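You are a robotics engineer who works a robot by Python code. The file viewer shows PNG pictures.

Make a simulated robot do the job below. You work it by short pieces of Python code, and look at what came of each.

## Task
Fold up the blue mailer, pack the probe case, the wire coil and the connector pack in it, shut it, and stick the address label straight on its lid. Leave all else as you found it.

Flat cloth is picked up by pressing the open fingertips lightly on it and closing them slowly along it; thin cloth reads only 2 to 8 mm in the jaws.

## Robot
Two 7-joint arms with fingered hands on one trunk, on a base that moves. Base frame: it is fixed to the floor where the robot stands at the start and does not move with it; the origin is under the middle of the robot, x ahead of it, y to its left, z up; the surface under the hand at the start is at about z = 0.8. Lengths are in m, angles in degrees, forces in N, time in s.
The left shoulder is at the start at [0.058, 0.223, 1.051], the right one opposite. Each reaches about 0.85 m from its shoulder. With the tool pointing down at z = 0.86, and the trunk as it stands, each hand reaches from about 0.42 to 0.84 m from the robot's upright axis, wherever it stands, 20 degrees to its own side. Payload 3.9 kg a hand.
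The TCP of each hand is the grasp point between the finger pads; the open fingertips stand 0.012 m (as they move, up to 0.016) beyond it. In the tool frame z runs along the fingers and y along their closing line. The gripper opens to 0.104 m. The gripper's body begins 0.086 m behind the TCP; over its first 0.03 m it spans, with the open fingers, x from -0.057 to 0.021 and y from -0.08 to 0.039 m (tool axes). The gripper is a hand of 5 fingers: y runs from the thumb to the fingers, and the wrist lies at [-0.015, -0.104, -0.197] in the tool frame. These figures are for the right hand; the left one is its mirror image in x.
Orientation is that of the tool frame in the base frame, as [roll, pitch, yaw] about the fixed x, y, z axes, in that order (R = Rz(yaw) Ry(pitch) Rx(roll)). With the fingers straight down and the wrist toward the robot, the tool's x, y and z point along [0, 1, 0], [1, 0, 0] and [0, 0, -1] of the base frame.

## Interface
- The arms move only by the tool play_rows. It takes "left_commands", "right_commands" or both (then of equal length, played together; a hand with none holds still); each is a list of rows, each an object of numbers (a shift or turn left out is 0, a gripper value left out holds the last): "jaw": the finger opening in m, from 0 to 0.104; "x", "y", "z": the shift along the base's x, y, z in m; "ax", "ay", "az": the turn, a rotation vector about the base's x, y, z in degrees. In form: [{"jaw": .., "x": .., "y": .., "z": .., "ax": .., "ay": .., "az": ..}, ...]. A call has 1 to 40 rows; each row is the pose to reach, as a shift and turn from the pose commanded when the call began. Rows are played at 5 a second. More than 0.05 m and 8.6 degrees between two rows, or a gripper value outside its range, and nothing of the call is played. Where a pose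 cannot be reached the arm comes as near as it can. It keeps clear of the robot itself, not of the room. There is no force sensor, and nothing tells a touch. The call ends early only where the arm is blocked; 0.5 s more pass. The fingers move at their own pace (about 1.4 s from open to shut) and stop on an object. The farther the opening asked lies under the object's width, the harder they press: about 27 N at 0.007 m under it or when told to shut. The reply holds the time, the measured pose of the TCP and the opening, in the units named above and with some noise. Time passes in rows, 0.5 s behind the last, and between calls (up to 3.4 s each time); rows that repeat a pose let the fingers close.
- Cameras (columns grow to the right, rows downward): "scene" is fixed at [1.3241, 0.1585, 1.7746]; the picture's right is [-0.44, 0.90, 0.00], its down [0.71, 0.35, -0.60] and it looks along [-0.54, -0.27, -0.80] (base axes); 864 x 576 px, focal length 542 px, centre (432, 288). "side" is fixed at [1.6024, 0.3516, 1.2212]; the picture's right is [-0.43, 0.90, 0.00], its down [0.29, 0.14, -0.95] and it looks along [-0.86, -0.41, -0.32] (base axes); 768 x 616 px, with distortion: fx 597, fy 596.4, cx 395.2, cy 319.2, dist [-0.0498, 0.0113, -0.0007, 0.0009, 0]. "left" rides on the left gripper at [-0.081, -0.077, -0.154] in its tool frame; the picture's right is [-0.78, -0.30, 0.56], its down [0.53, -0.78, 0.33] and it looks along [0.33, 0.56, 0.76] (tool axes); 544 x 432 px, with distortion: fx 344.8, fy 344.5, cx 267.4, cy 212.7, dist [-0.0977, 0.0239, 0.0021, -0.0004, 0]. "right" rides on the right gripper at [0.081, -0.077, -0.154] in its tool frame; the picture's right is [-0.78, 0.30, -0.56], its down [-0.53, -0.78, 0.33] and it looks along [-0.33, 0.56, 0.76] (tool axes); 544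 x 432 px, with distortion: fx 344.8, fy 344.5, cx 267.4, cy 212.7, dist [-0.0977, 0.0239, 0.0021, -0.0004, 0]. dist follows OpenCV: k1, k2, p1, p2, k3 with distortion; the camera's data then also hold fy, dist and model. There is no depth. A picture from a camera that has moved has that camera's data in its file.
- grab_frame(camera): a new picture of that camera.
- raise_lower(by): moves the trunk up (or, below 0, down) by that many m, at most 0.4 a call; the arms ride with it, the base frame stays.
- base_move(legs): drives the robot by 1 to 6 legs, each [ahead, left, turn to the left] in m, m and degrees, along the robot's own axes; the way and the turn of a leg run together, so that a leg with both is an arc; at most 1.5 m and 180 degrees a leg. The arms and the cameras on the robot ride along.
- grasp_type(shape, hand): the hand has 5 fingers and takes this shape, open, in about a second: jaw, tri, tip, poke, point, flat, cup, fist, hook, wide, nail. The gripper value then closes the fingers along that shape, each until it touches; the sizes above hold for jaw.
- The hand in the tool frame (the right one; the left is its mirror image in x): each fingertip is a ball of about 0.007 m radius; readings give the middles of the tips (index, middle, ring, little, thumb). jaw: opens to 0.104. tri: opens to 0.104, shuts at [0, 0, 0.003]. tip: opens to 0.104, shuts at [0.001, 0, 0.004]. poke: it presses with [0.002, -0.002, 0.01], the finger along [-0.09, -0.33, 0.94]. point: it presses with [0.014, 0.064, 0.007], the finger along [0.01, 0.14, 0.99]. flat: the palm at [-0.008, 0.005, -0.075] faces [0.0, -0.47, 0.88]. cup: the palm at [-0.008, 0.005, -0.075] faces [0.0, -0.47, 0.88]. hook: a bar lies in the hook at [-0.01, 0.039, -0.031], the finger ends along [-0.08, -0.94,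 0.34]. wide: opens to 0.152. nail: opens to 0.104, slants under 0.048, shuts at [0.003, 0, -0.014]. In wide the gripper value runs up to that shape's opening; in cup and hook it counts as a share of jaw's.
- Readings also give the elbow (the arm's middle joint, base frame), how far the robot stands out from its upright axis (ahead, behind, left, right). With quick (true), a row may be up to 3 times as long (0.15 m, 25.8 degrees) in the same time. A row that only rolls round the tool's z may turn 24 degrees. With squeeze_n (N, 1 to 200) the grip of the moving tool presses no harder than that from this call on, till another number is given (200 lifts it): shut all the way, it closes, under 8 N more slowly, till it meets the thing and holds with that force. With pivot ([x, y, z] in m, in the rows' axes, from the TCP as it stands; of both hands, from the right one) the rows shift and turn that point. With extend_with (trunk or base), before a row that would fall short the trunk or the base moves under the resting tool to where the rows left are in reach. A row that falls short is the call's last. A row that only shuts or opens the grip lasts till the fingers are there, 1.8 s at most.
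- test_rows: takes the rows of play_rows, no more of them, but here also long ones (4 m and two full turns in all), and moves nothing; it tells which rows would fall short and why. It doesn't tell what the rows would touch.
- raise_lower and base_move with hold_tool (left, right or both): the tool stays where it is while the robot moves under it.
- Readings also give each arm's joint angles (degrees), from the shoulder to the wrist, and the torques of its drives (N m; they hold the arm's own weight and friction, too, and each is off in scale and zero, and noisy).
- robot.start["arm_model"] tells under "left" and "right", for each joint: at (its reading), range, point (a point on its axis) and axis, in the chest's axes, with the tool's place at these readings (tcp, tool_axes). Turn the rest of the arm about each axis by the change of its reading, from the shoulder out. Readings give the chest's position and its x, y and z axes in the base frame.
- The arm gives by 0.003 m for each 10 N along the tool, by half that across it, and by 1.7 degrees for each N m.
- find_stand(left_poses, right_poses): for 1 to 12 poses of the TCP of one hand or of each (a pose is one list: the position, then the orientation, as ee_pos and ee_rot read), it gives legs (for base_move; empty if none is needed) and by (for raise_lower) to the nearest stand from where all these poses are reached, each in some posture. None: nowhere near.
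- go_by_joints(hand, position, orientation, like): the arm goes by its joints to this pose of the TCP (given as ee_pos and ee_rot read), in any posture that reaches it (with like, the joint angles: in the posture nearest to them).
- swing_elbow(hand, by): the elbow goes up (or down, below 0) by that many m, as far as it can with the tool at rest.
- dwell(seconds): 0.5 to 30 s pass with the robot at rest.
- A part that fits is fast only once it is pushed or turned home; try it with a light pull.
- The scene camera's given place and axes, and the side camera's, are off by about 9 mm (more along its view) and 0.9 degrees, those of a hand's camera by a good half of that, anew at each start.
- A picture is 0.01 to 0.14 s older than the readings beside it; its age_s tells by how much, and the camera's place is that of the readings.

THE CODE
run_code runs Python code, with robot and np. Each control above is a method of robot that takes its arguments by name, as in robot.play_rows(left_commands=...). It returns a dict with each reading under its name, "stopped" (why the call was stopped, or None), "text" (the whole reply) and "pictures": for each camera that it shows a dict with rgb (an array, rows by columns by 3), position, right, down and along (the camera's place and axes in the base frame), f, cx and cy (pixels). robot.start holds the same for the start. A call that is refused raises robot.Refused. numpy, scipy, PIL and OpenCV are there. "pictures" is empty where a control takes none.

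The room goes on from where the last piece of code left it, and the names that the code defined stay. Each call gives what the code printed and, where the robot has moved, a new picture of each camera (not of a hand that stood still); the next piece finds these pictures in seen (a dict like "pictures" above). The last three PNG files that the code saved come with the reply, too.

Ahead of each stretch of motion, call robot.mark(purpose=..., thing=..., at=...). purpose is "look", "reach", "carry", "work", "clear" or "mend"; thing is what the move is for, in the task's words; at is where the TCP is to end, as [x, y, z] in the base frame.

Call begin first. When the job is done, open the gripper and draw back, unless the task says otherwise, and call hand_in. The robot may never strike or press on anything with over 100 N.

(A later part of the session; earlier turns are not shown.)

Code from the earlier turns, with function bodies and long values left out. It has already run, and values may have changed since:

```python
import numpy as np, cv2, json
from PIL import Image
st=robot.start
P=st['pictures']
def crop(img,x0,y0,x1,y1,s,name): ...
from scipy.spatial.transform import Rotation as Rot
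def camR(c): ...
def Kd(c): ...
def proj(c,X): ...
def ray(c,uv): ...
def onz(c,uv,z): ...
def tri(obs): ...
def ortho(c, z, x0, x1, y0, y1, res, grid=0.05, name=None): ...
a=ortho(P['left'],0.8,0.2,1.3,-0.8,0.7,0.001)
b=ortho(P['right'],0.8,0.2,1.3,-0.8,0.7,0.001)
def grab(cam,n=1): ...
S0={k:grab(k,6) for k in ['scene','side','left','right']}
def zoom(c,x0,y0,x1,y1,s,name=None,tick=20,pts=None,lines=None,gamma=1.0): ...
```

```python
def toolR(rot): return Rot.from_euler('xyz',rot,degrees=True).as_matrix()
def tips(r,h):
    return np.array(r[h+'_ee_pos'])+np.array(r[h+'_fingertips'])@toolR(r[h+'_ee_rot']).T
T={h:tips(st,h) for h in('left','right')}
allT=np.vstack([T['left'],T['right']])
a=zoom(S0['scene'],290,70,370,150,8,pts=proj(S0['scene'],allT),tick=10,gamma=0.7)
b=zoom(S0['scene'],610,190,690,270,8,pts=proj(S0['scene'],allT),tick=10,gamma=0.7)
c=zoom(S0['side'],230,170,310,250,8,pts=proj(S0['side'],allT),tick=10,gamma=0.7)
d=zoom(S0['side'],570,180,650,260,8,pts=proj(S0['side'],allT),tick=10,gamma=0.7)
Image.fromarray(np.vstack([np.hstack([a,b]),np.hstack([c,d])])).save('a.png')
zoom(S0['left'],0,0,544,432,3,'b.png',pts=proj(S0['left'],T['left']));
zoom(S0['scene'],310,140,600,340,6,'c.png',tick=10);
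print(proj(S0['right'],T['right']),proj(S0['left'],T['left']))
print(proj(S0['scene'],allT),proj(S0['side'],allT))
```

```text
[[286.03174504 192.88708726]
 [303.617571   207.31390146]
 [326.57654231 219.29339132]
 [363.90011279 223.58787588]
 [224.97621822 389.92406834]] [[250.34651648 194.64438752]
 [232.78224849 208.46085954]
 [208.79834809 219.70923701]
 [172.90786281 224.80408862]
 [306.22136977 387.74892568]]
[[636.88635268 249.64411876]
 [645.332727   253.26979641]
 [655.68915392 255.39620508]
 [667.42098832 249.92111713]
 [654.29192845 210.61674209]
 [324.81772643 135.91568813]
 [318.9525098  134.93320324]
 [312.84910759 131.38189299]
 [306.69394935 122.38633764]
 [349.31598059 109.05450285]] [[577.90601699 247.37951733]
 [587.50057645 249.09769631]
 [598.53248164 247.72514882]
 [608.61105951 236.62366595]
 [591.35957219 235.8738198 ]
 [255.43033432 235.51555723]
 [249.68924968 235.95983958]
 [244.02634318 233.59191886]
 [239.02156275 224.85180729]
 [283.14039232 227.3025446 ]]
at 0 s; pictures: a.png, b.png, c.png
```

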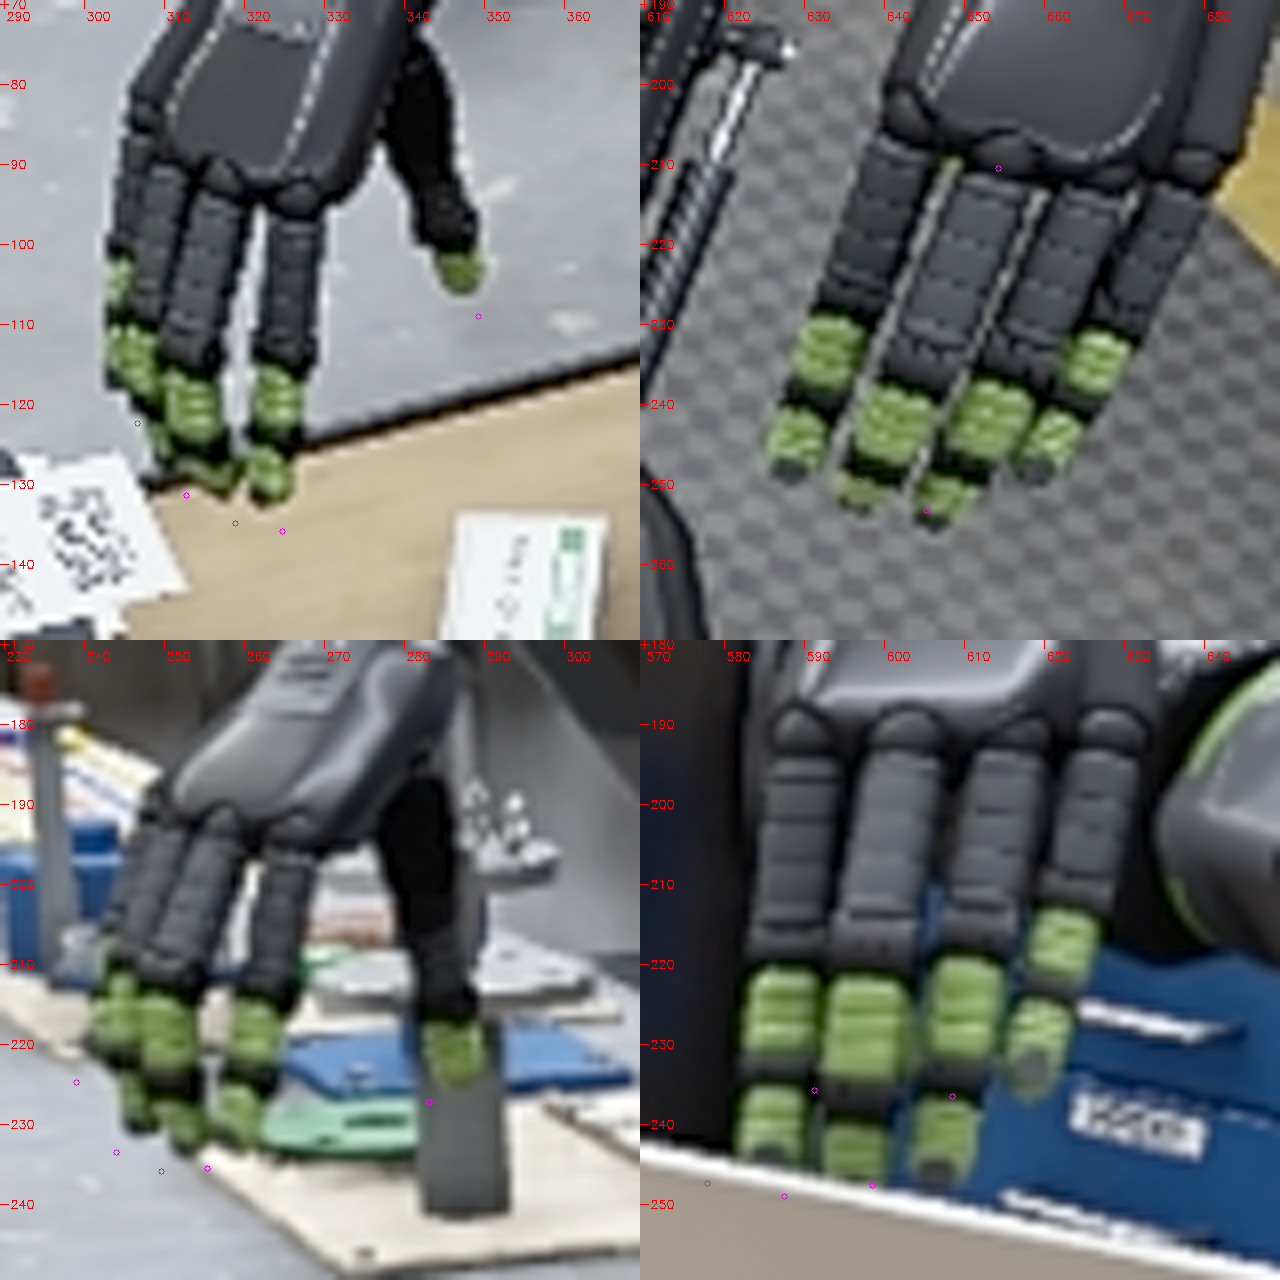

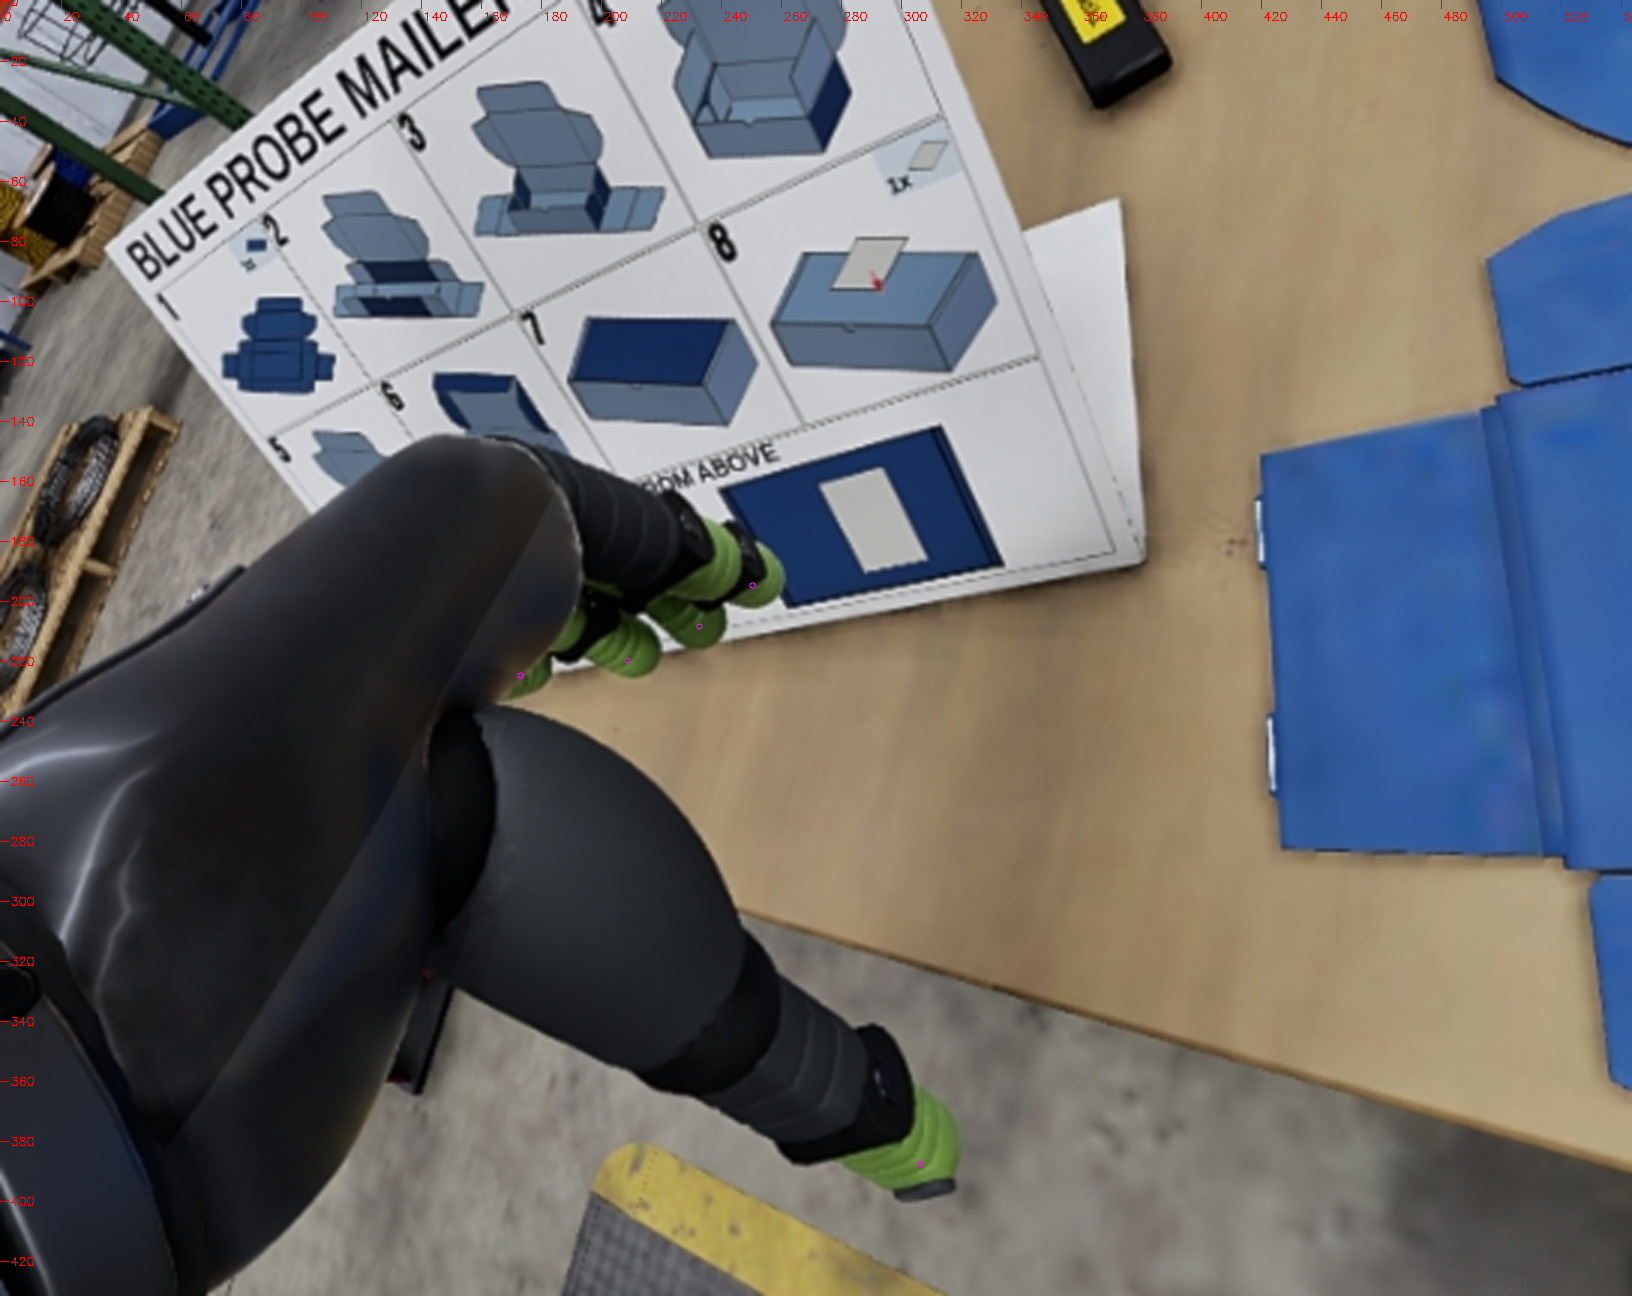

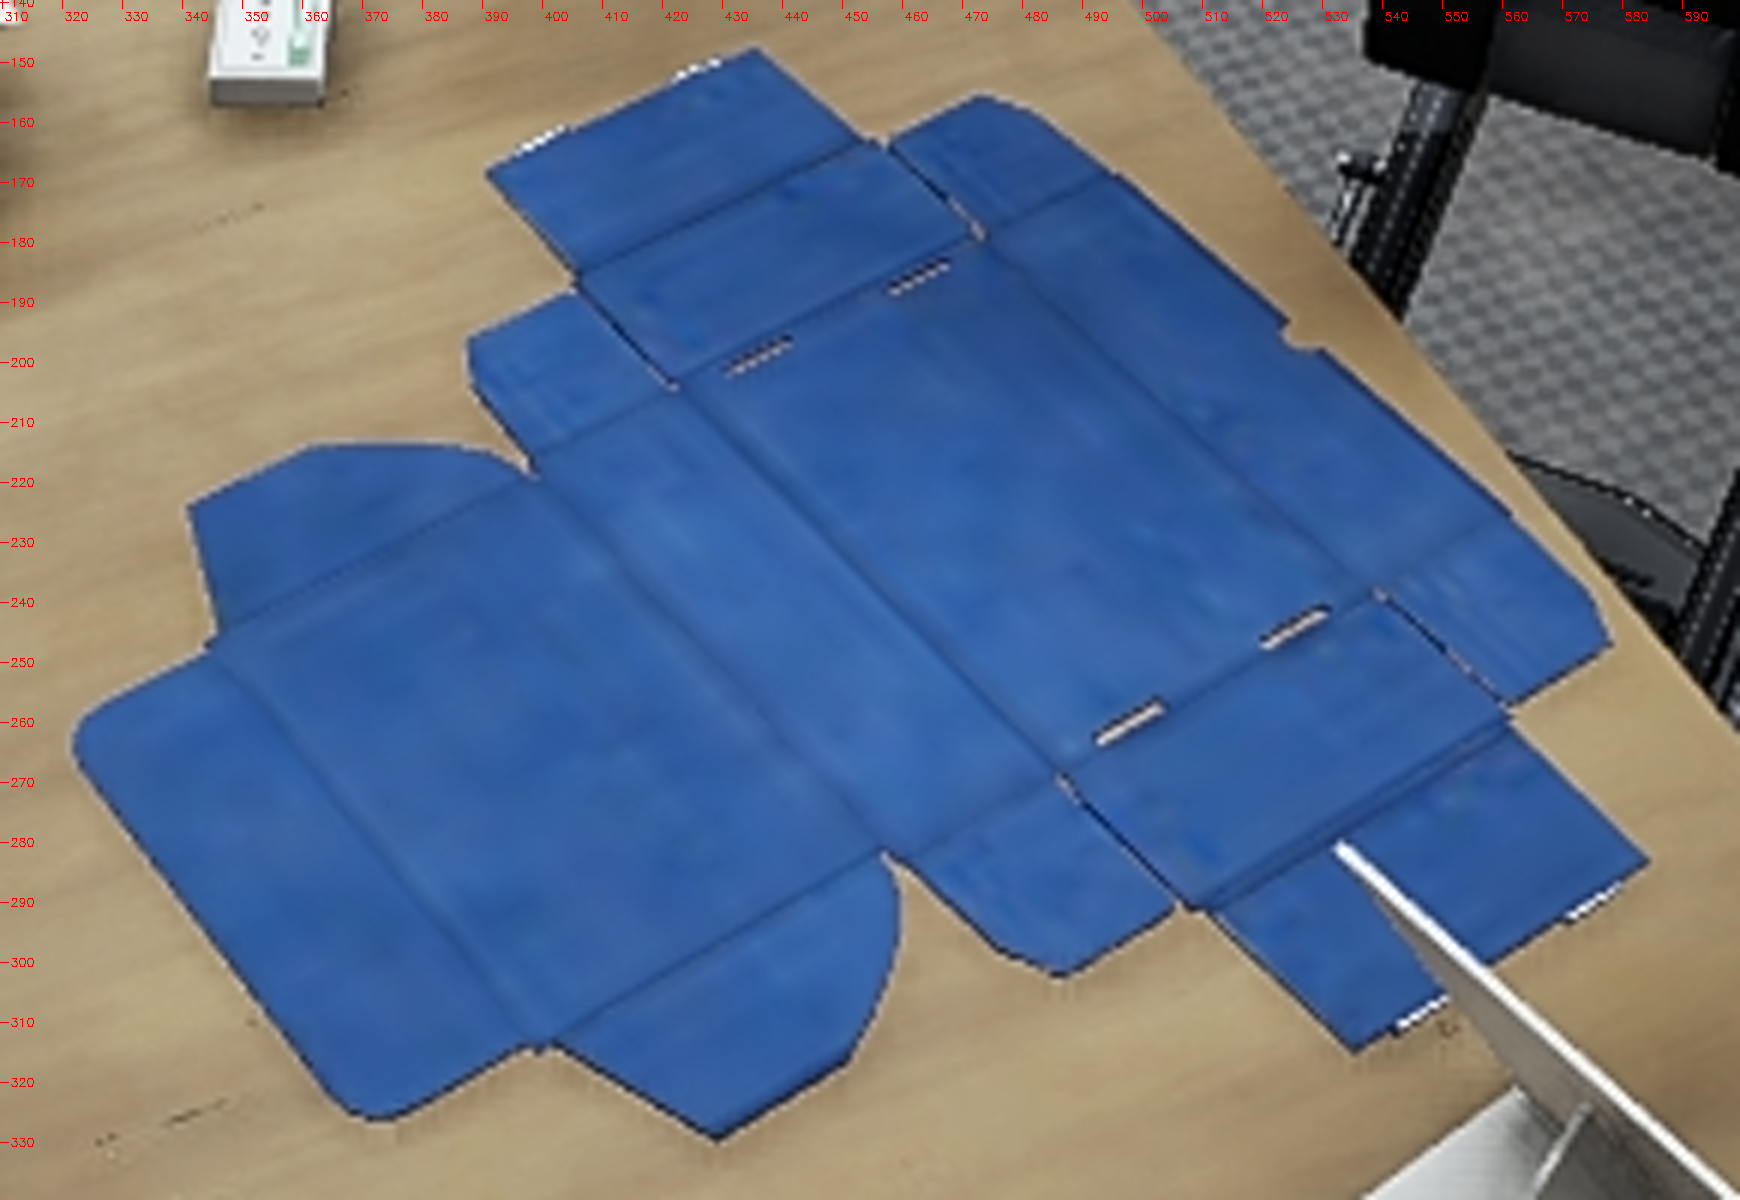

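```python
from scipy.optimize import least_squares
def Z(x0,y0,s): return lambda X,Y:(x0+(X+0.5)/s-0.5,y0+(Y+0.5)/s-0.5)
zs=Z(310,140,6); zd=Z(170,230,4); zh=Z(0,0,3); zs2=Z(230,60,7)
OBS=[]  # (picture dict, camname, pointname, uv, sigma)
def add(c,cam,d,sig=0.6):
    for k,uv in d.items(): OBS.append((c,cam,k,np.array(uv,float),sig))
add(S0['scene'],'scene',dict(A1=zs(486,173),A2=zs(757,47),E1=zs(468,340),E2=zs(470,383),W1=zs(188,508),W2=zs(310,446),W3=zs(717,1137),W4=zs(848,1058),A3=zs(1354,1050),A4=zs(1649,860),E3=zs(1062,975),E5=zs(1613,644),
   sRf=zs(758,357),sRn=zs(920,278),sLf=zs(1129,722),sLn=zs(1295,628),nR=zs(533,476),nL=zs(885,852),
   c1=zs2(805,648),c2=zs2(938,648),lab1=zs2(585,585),lab2=zs2(283,665),d1=zs2(543,793),spot=zs2(963,668),sb=(498.8,369)))
add(S0['side'],'side',dict(A1=zd(634,236),A2=zd(830,198),E1=zd(613,288),E2=zd(613,302),W1=zd(393,343),W2=zd(490,323),W3=zd(775,569),W4=zd(888,537),A3=zd(1305,530),E3=zd(1065,502),
   sRf=zd(826,290),sRn=zd(943,265),sLf=zd(1111,409),sLn=zd(1236,375),nL=zd(922,459),nR=zd(652,328),c1=zd(443,196),c2=zd(524,196),lab1=zd(312,120),lab2=zd(122,138),d1=zd(275,247),sb=zd(1128,668)))
add(S0['right'],'right',dict(A1=zh(39,897),E1=zh(116,503),E2=zh(113,413),W1=zh(497,321),W2=zh(358,364),nR=zh(38,245),c2=zh(358,1067),c1=zh(551,1055),lab1=zh(866,897),lab2=zh(1088,758),d1=zh(785,834),spot=zh(312,1114)),0.8)
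add(S0['left'],'left',dict(A3=zh(1261,456),A4=zh(1281,848),E3=zh(1487,260),W4=zh(1497,77),E5=zh(1611,1082),sb=zh(1119,198)),0.8)
KNOWN=[] # (picture, camname, X, uv, sigma)
for cam,h,i,uv,s in [('scene','right',0,(322.9,129.3),1),('scene','right',4,(347,103.3),1),('scene','left',0,(629,246),1),('scene','left',2,(647.5,252.5),1),('scene','left',3,(660,246.8),1),
  ('side','right',0,(259.3,230),1),('side','right',1,(253,231),1),('side','right',4,(286.5,222.3),1),('side','left',2,(607,244),1),('side','left',3,(618.5,233.5),1),('side','left',0,(586,242.5),1),
  ('right','right',0,(300,198.5),2),('right','right',1,(319,212.5),2),('right','right',2,(341,223),2),('right','right',4,(245,396),2),
  ('left','left',0,(251,191.5),2),('left','left',1,(231.5,205.5),2),('left','left',2,(210,215.5),2),('left','left',4,(306.5,384),2)]:
    KNOWN.append((S0[cam],cam,T[h][i],np.array(uv),s))
CAMS=['scene','side','left','right']
CAL={k:np.zeros(6) for k in CAMS}
def corr(c,p):
    # p: shift (camera axes, m), turn (camera axes, rad)
    R=camR(c); d=dict(c)
    d['position']=np.array(c['position'])+R.T@p[:3]
    R2=Rot.from_rotvec(p[3:]).as_matrix().T@R
    d['right'],d['down'],d['along']=R2
    return d
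ONTABLE={'spot':0,'d1':0,'sb':0.002}
for k in ['A1','A2','A3','A4','E1','E2','E3','E5','W1','W2','W3','W4','sRf','sRn','sLf','sLn','nR','nL']: ONTABLE[k]=0.002
def bundle(verbose=True):
    names=sorted({o[2] for o in OBS})
    X0=[]
    for n in names:
        ob=[(corr(o[0],CAL[o[1]]),o[3]) for o in OBS if o[2]==n]
        X0.append(tri(ob)[0] if len(ob)>1 else onz(ob[0][0],[ob[0][1]],0.8)[0])
    def res(x):
        cal={k:x[6*i:6*i+6] for i,k in enumerate(CAMS)}; zt=x[24]; X=x[25:].reshape(-1,3)
        cache={}
        def cc(c,cam):
            if id(c) not in cache: cache[id(c)]=corr(c,cal[cam])
            return cache[id(c)]
        r=[]
        for c,cam,n,uv,s in OBS: r+=list((proj(cc(c,cam),X[names.index(n)])-uv)/s)
        for c,cam,Xk,uv,s in KNOWN: r+=list((proj(cc(c,cam),Xk)-uv)/s)
        for k in CAMS:
            f=1 if k in('scene','side') else 0.6
            r+=list(cal[k][:3]/(0.007*f))+list(cal[k][3:]/np.radians(0.7*f))
        for n,h in ONTABLE.items():
            if n in names: r.append((X[names.index(n),2]-zt-h)/(0.001 if (h==0 or n[0] in 'sn') else 0.003))
        return np.array(r)
    x0=np.r_[np.concatenate([CAL[k] for k in CAMS]),0.8,np.ravel(X0)]
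    s=least_squares(res,x0,x_scale=0.01,loss='soft_l1',f_scale=2)
    x=s.x
    for i,k in enumerate(CAMS): CAL[k]=x[6*i:6*i+6]
    PT=dict(zip(names,x[25:].reshape(-1,3)))
    if verbose:
        for k in CAMS: print(k,np.round(CAL[k][:3]*1000,1),np.round(np.degrees(CAL[k][3:]),2))
        print('table',x[24],'rms',np.sqrt(np.mean(s.fun**2)))
        for n in names: print(n,np.round(PT[n],4))
        print([(OBS[i//2][1],OBS[i//2][2],round(s.fun[i],1)) for i in range(2*len(OBS)) if abs(s.fun[i])>2])
        print(np.round(s.fun[2*len(OBS):2*len(OBS)+2*len(KNOWN)],1))
    return PT,x[24]
PT,ZT=bundle()
```

```text
scene [  3.4   2.  -15.5] [-0.59  0.32 -0.68]
side [-2.  -2.6 14. ] [-0.47 -0.38 -0.21]
left [-2.1  1.8 -2.5] [ 0.13  0.55 -0.62]
right [-7.7 -3.8 -1.4] [-0.15 -0.57  0.15]
table 0.799933624402308 rms 0.4976965785809157
A1 [ 0.3669 -0.4333  0.8008]
A2 [ 0.2342 -0.3632  0.8017]
A3 [0.6374 0.0819 0.8019]
A4 [0.5046 0.1519 0.8026]
E1 [ 0.4659 -0.3873  0.8014]
E2 [ 0.4891 -0.371   0.8023]
E3 [ 0.6556 -0.0251  0.8024]
E5 [0.4059 0.1063 0.8023]
W1 [ 0.6029 -0.441   0.8007]
W2 [ 0.5514 -0.4139  0.8017]
W3 [ 0.777  -0.1083  0.802 ]
W4 [ 0.7255 -0.0802  0.8022]
c1 [ 0.3833 -0.5672  0.8157]
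c2 [ 0.3608 -0.5204  0.8162]
d1 [ 0.4855 -0.6213  0.8003]
lab1 [ 0.4468 -0.6152  0.8738]
lab2 [ 0.5352 -0.6878  0.8738]
nL [ 0.6334 -0.1081  0.8018]
nR [ 0.5231 -0.3226  0.8023]
sLf [ 0.5316 -0.0507  0.802 ]
sLn [ 0.4556 -0.0102  0.802 ]
sRf [ 0.4174 -0.2711  0.802 ]
sRn [ 0.3412 -0.2307  0.8019]
sb [0.7974 0.0597 0.8014]
spot [ 0.3474 -0.5183  0.7997]
[]
[ 0.2  0.1  0.7 -0.4  0.2 -0.   0.  -0.6 -1.  -0.2 -0.1  0.5  0.4 -0.1
  0.7 -0.1  0.4 -0.  -0.7 -0.8  0.4  1.   0.7 -0.2 -0.3 -0.2  0.1  0.5
  0.4 -0.3 -0.1  0.6  0.8  0.3 -0.4  0.8 -0.7 -0.7]
at 0 s; pictures: none, as the robot has not moved
```

```python
def C(c,cam): return corr(c,CAL[cam])
class Fr:
    def __init__(s,x,y,th,z=0.8):
        s.o=np.array([x,y,z]); s.th=th; s.R=Rot.from_euler('z',th,degrees=True).as_matrix()
    def w(s,p): return np.asarray(p,float)@s.R.T+s.o
    def l(s,p): return (np.asarray(p,float)-s.o)@s.R
B=Fr(0.4365,-0.1407,-27.7)
def orthoF(c,F,z,x0,x1,y0,y1,res,grid=0.02,name=None,gain=None):
    xs=np.arange(x1,x0,-res); ys=np.arange(y1,y0,-res)
    X,Y=np.meshgrid(xs,ys,indexing='ij')
    uv=proj(c,F.w(np.stack([X,Y,np.full_like(X,z)],-1))).astype(np.float32)
    im=cv2.remap(c['rgb'],uv[...,0],uv[...,1],cv2.INTER_CUBIC)
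    if gain: im=np.clip(im.astype(float)*gain,0,255).astype(np.uint8)
    if grid:
        for gx in np.arange(np.ceil(x0/grid)*grid,x1,grid):
            r=int(round((x1-gx)/res)); 
            if 0<=r<im.shape[0]: im[r,::8]=(255,0,0); cv2.putText(im,f'{gx*1000:.0f}',(2,r-2),0,0.4,(255,0,0),1)
        for gy in np.arange(np.ceil(y0/grid)*grid,y1,grid):
            k=int(round((y1-gy)/res))
            if 0<=k<im.shape[1]: im[::8,k]=(255,0,0); cv2.putText(im,f'{gy*1000:.0f}',(k+2,12),0,0.35,(255,0,0),1)
    if name: Image.fromarray(im).save(name)
    return im
orthoF(C(S0['scene'],'scene'),B,0.002,-0.2,0.4,-0.35,0.35,0.0004,name='a.png',gain=1.2);
orthoF(C(S0['left'],'left'),B,0.002,-0.16,0.3,0.1,0.4,0.0004,name='b.png',gain=1.2);
orthoF(C(S0['scene'],'scene'),B,0.0,-0.4,0.8,-0.7,0.95,0.001,grid=0.05,name='c.png');
for n in PT: print(n,np.round(B.l(PT[n])*1000,1))
print(B.l([0,0,0]))
```

```text
A1 [  74.4 -291.5    0.8]
A2 [ -75.7 -291.     1.7]
A3 [ 74.4 290.5   1.9]
A4 [-75.7 290.7   2.6]
E1 [ 140.7 -204.7    1.4]
E2 [ 153.6 -179.4    2.3]
E3 [140.3 204.2   2.4]
E5 [-141.9  204.4    2.3]
W1 [ 286.9 -188.5    0.7]
W2 [ 228.7 -188.5    1.7]
W3 [286.4 187.    2. ]
W4 [227.8 187.9   2.2]
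c1 [ 151.2 -402.3   15.7]
c2 [ 109.5 -371.4   16.2]
d1 [ 2.668e+02 -4.027e+02  3.000e-01]
lab1 [ 229.7 -415.3   73.8]
lab2 [ 341.7 -438.5   73.8]
nL [159.1 120.4   1.8]
nR [ 161.3 -120.8    2.3]
sLf [ 42.4 123.8   2. ]
sLn [-43.7 124.4   2. ]
sRf [  43.7 -124.3    2. ]
sRn [ -42.5 -124.     1.9]
sb [226.4 345.2   1.4]
spot [ 9.670e+01 -3.758e+02 -3.000e-01]
[-0.45187759 -0.07832867 -0.8       ]
at 0 s; pictures: a.png, b.png, c.png
```

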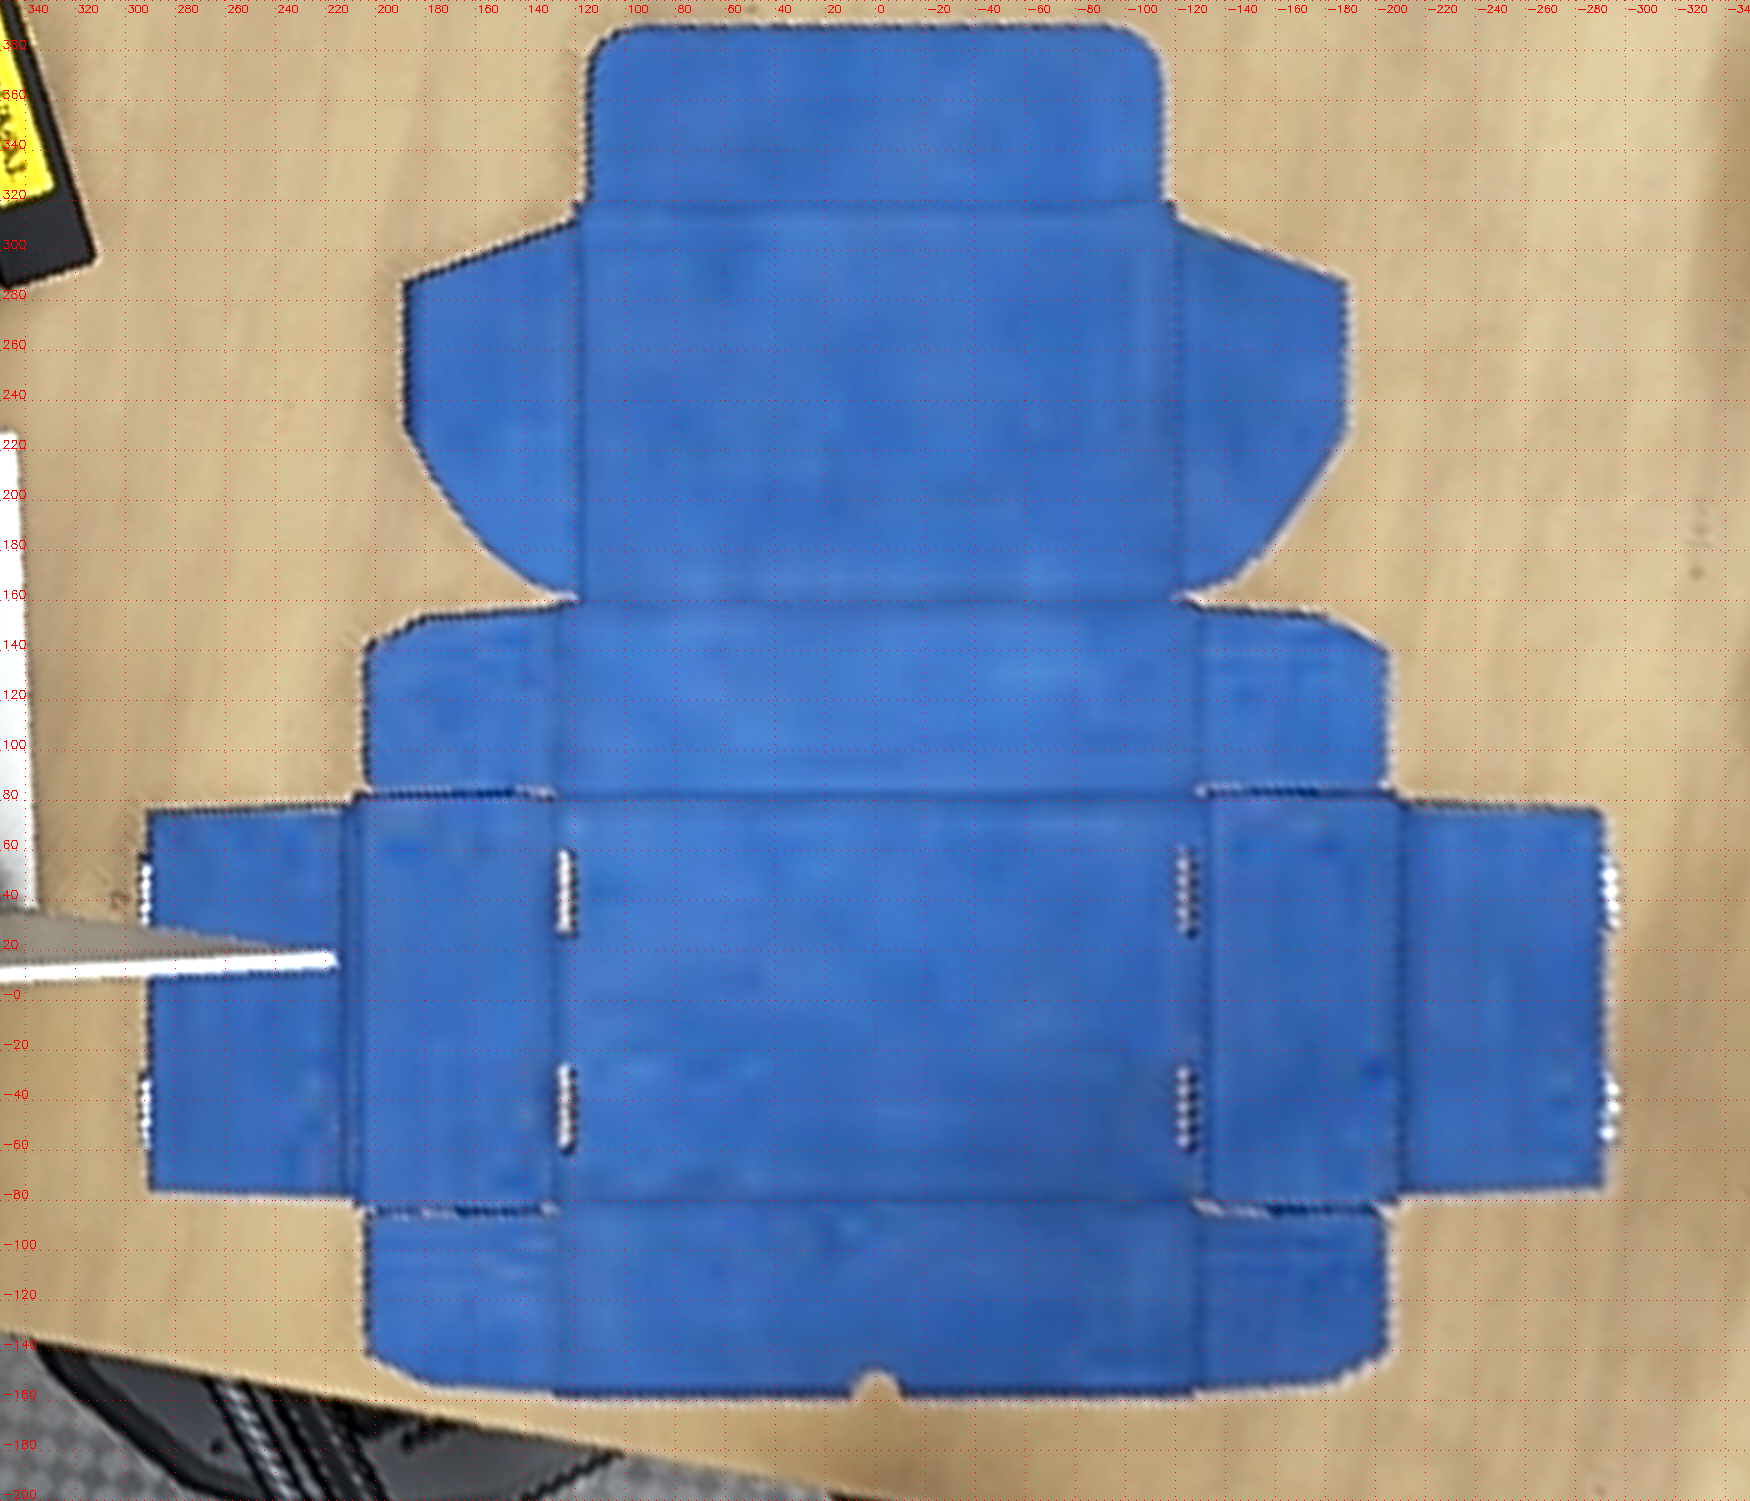

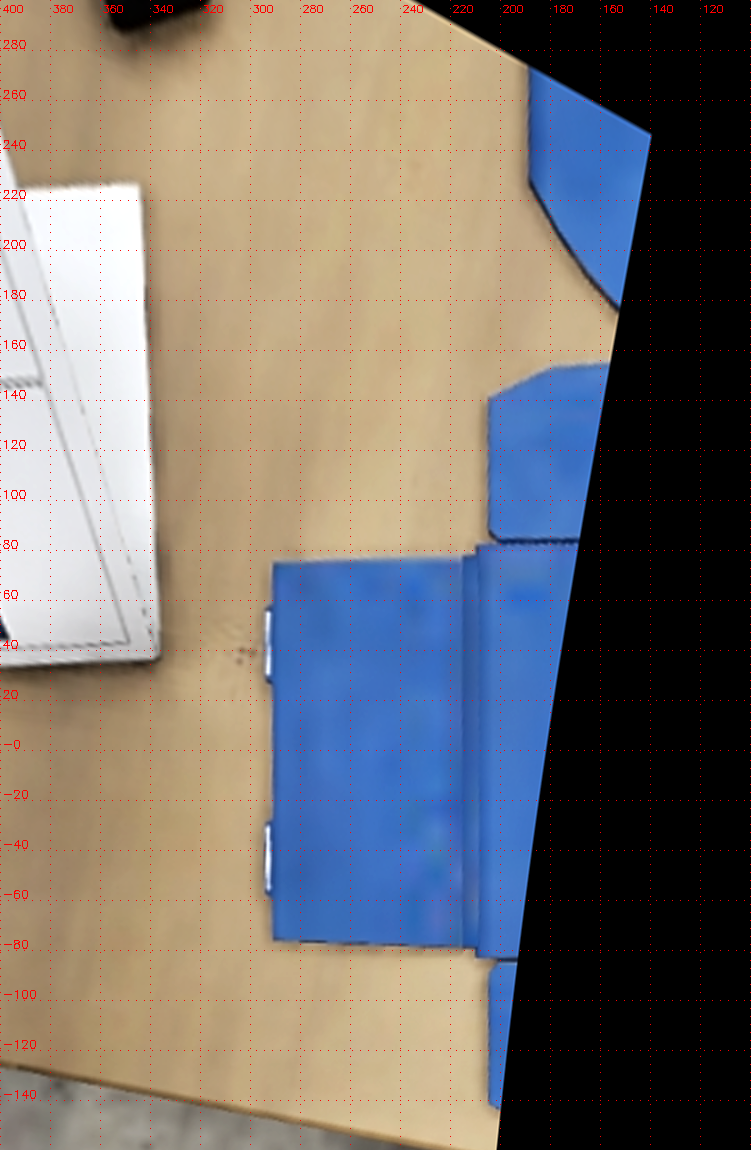

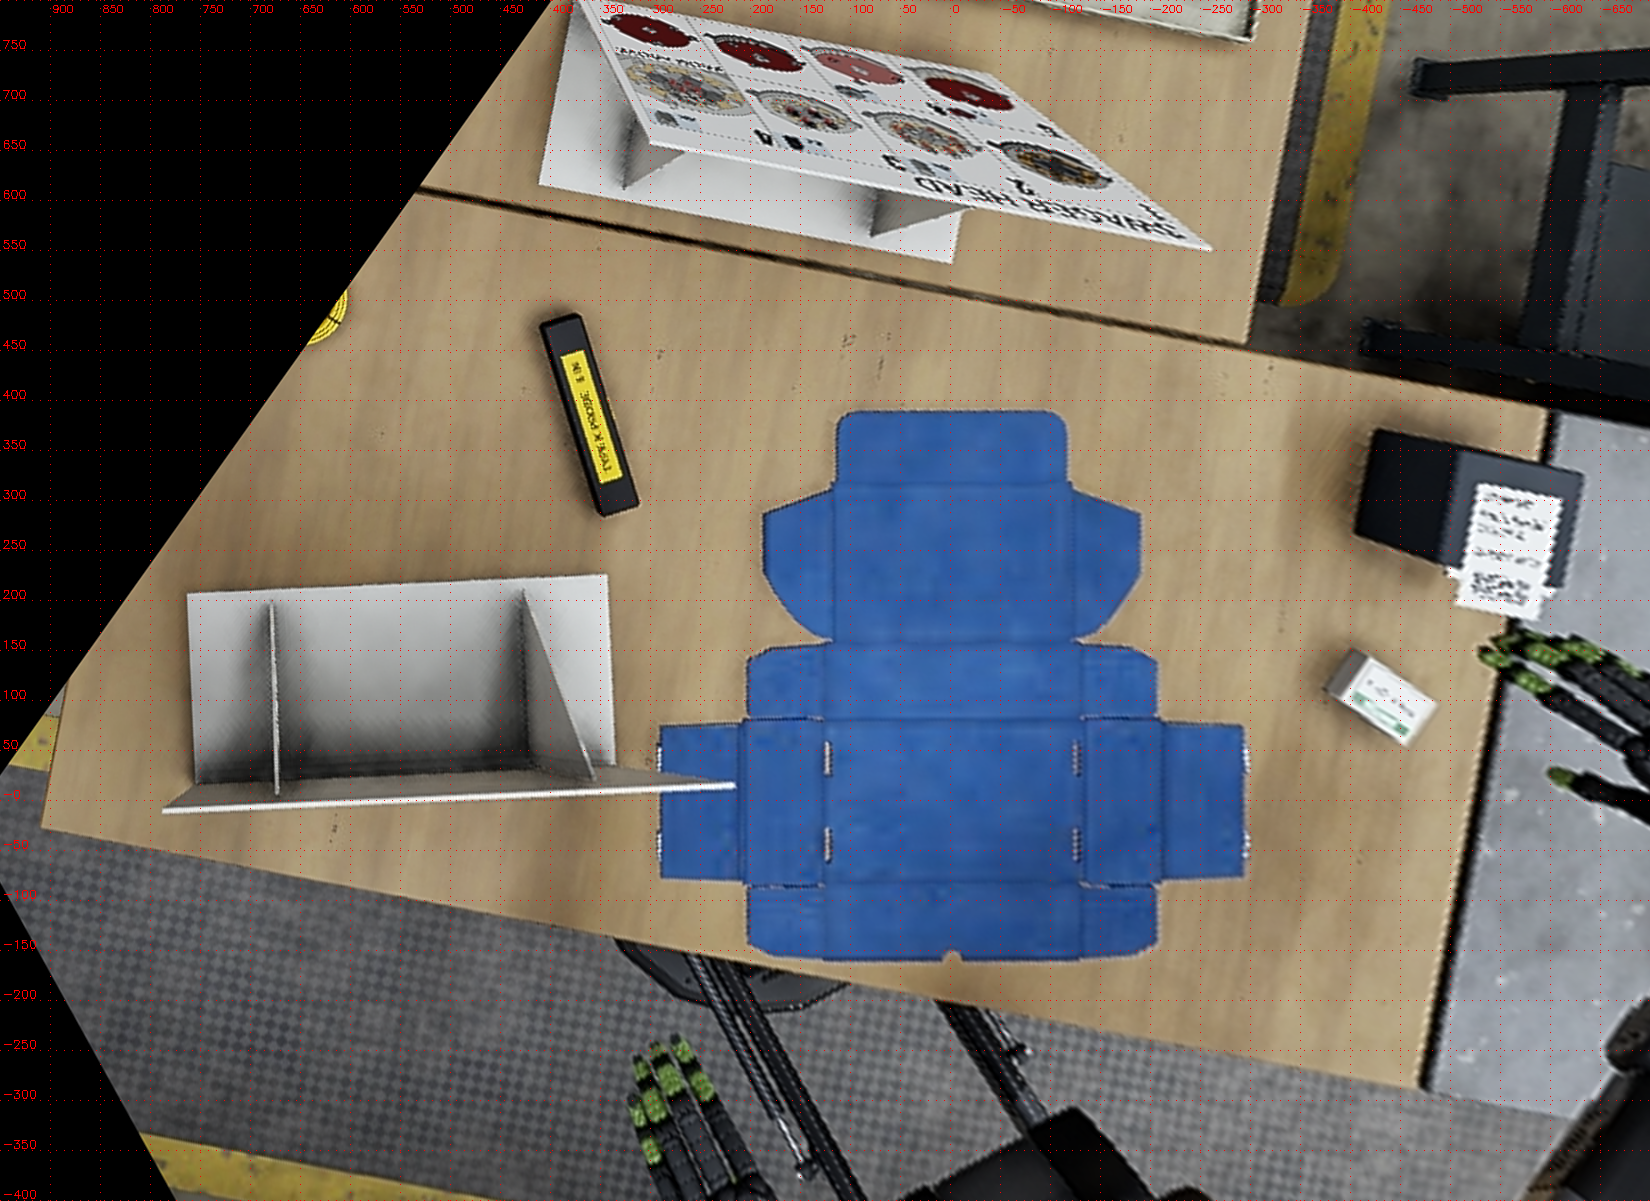

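```python
AM=st['arm_model']
def rotv(a,th):
    K=np.array([[0,-a[2],a[1]],[a[2],0,-a[0]],[-a[1],a[0],0]])
    return np.eye(3)+np.sin(th)*K+(1-np.cos(th))*K@K
for h in AM:
    AM[h]['ax']=np.array([np.array(a)/np.linalg.norm(a) for a in AM[h]['axis']]); AM[h]['pt']=np.array(AM[h]['point'])
def fk(h,q,chest):
    m=AM[h]; R=chest[1].copy(); t=np.array(chest[0],float); pts=[];axs=[]
    for i in range(7):
        p=m['pt'][i]; a=m['ax'][i]
        pts.append(R@p+t); axs.append(R@a)
        Ri=rotv(a,np.radians(q[i]-m['at'][i]))
        t=t+R@(p-Ri@p); R=R@Ri
    return R@np.array(m['tcp'])+t, R@np.array(m['tool_axes']).T, np.array(pts), np.array(axs)
def chest_of(r): return (np.array(r['chest position']),np.array(r['chest axes']).T)
for h in AM:
    p,R,pts,axs=fk(h,st[h+'_joint angles'],chest_of(st)); print(h,p,st[h+'_ee_pos'],np.round(pts,3))
sc=C(S0['scene'],'scene'); sd=C(S0['side'],'side')
X,e=tri([(sc,(533,281.3)),(sd,(478,227))]); print('card top corner',B.l(X),e)
X,e=tri([(sc,(229,254)),(sd,(134,221))]); print('far card top corner',B.l(X),e)
print('coil',B.l(onz(sd,[(446,593)],0.81)))
def pose_list(p,R): return list(map(float,p))+list(map(float,Rot.from_matrix(R).as_euler('xyz',degrees=True)))
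R_DOWN=np.array([[0,1,0],[1,0,0],[0,0,-1.]]).T
def RT(yaw=0,pitch=0,roll=0):
    # in a frame with x ahead: pitch>0 tips the fingers ahead; roll about the heading; then yaw
    return Rot.from_euler('z',yaw,degrees=True).as_matrix()@Rot.from_euler('x',roll,degrees=True).as_matrix()@Rot.from_euler('y',-pitch,degrees=True).as_matrix()@R_DOWN
print(RT(0,30)[:,2])
r=robot.find_stand(left_poses=[pose_list(B.w([0,0.06,0.02]),B.R@RT(0,0)),pose_list(B.w([0,0.29,0.02]),B.R@RT(0,10)),pose_list(B.w([0.3,0.15,0.02]),B.R@RT(0,20))],
   right_poses=[pose_list(B.w([-0.13,-0.05,0.02]),B.R@RT(0,20)),pose_list(B.w([0,-0.29,0.02]),B.R@RT(0,10)),pose_list(B.w([0.3,-0.15,0.02]),B.R@RT(0,20))])
print({k:v for k,v in r.items() if k!='pictures'})
print([a for a in dir(robot) if not a.startswith('_')])
```

```text
left [0.48492877 0.22227482 1.01670789] [0.4975, 0.2096, 1.0139] [[0.058 0.153 1.051]
 [0.058 0.223 1.051]
 [0.124 0.294 1.036]
 [0.292 0.45  1.014]
 [0.331 0.388 1.08 ]
 [0.378 0.238 1.213]
 [0.412 0.238 1.169]]
right [ 0.40291709 -0.54613448  0.9704431 ] [0.415, -0.5566, 0.9595] [[ 0.058 -0.154  1.051]
 [ 0.058 -0.223  1.051]
 [ 0.055 -0.317  1.023]
 [ 0.065 -0.541  0.971]
 [ 0.14  -0.56   1.032]
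 [ 0.296 -0.557  1.167]
 [ 0.33  -0.558  1.123]]
card top corner [0.18477551 0.34285693 0.26197419] [array([-0.1,  0. ]), array([ 0.1, -0.1])]
far card top corner [ 0.57830228 -0.00355052  0.26376452] [array([-0.5,  0.1]), array([ 0.5, -0. ])]
coil [[0.50733725 0.65286236 0.01      ]]
[ 0.5        0.        -0.8660254]
{'stopped': None, 'text': 'legs: [[0.3, 0.075, 0.0], [0.0, 0.0, -15.0]]\nby: 0.2', 'legs': [[0.3, 0.075, 0.0], [0.0, 0.0, -15.0]], 'by': 0.2}
['Refused', 'start']
at 0 s; pictures: scene, side
```

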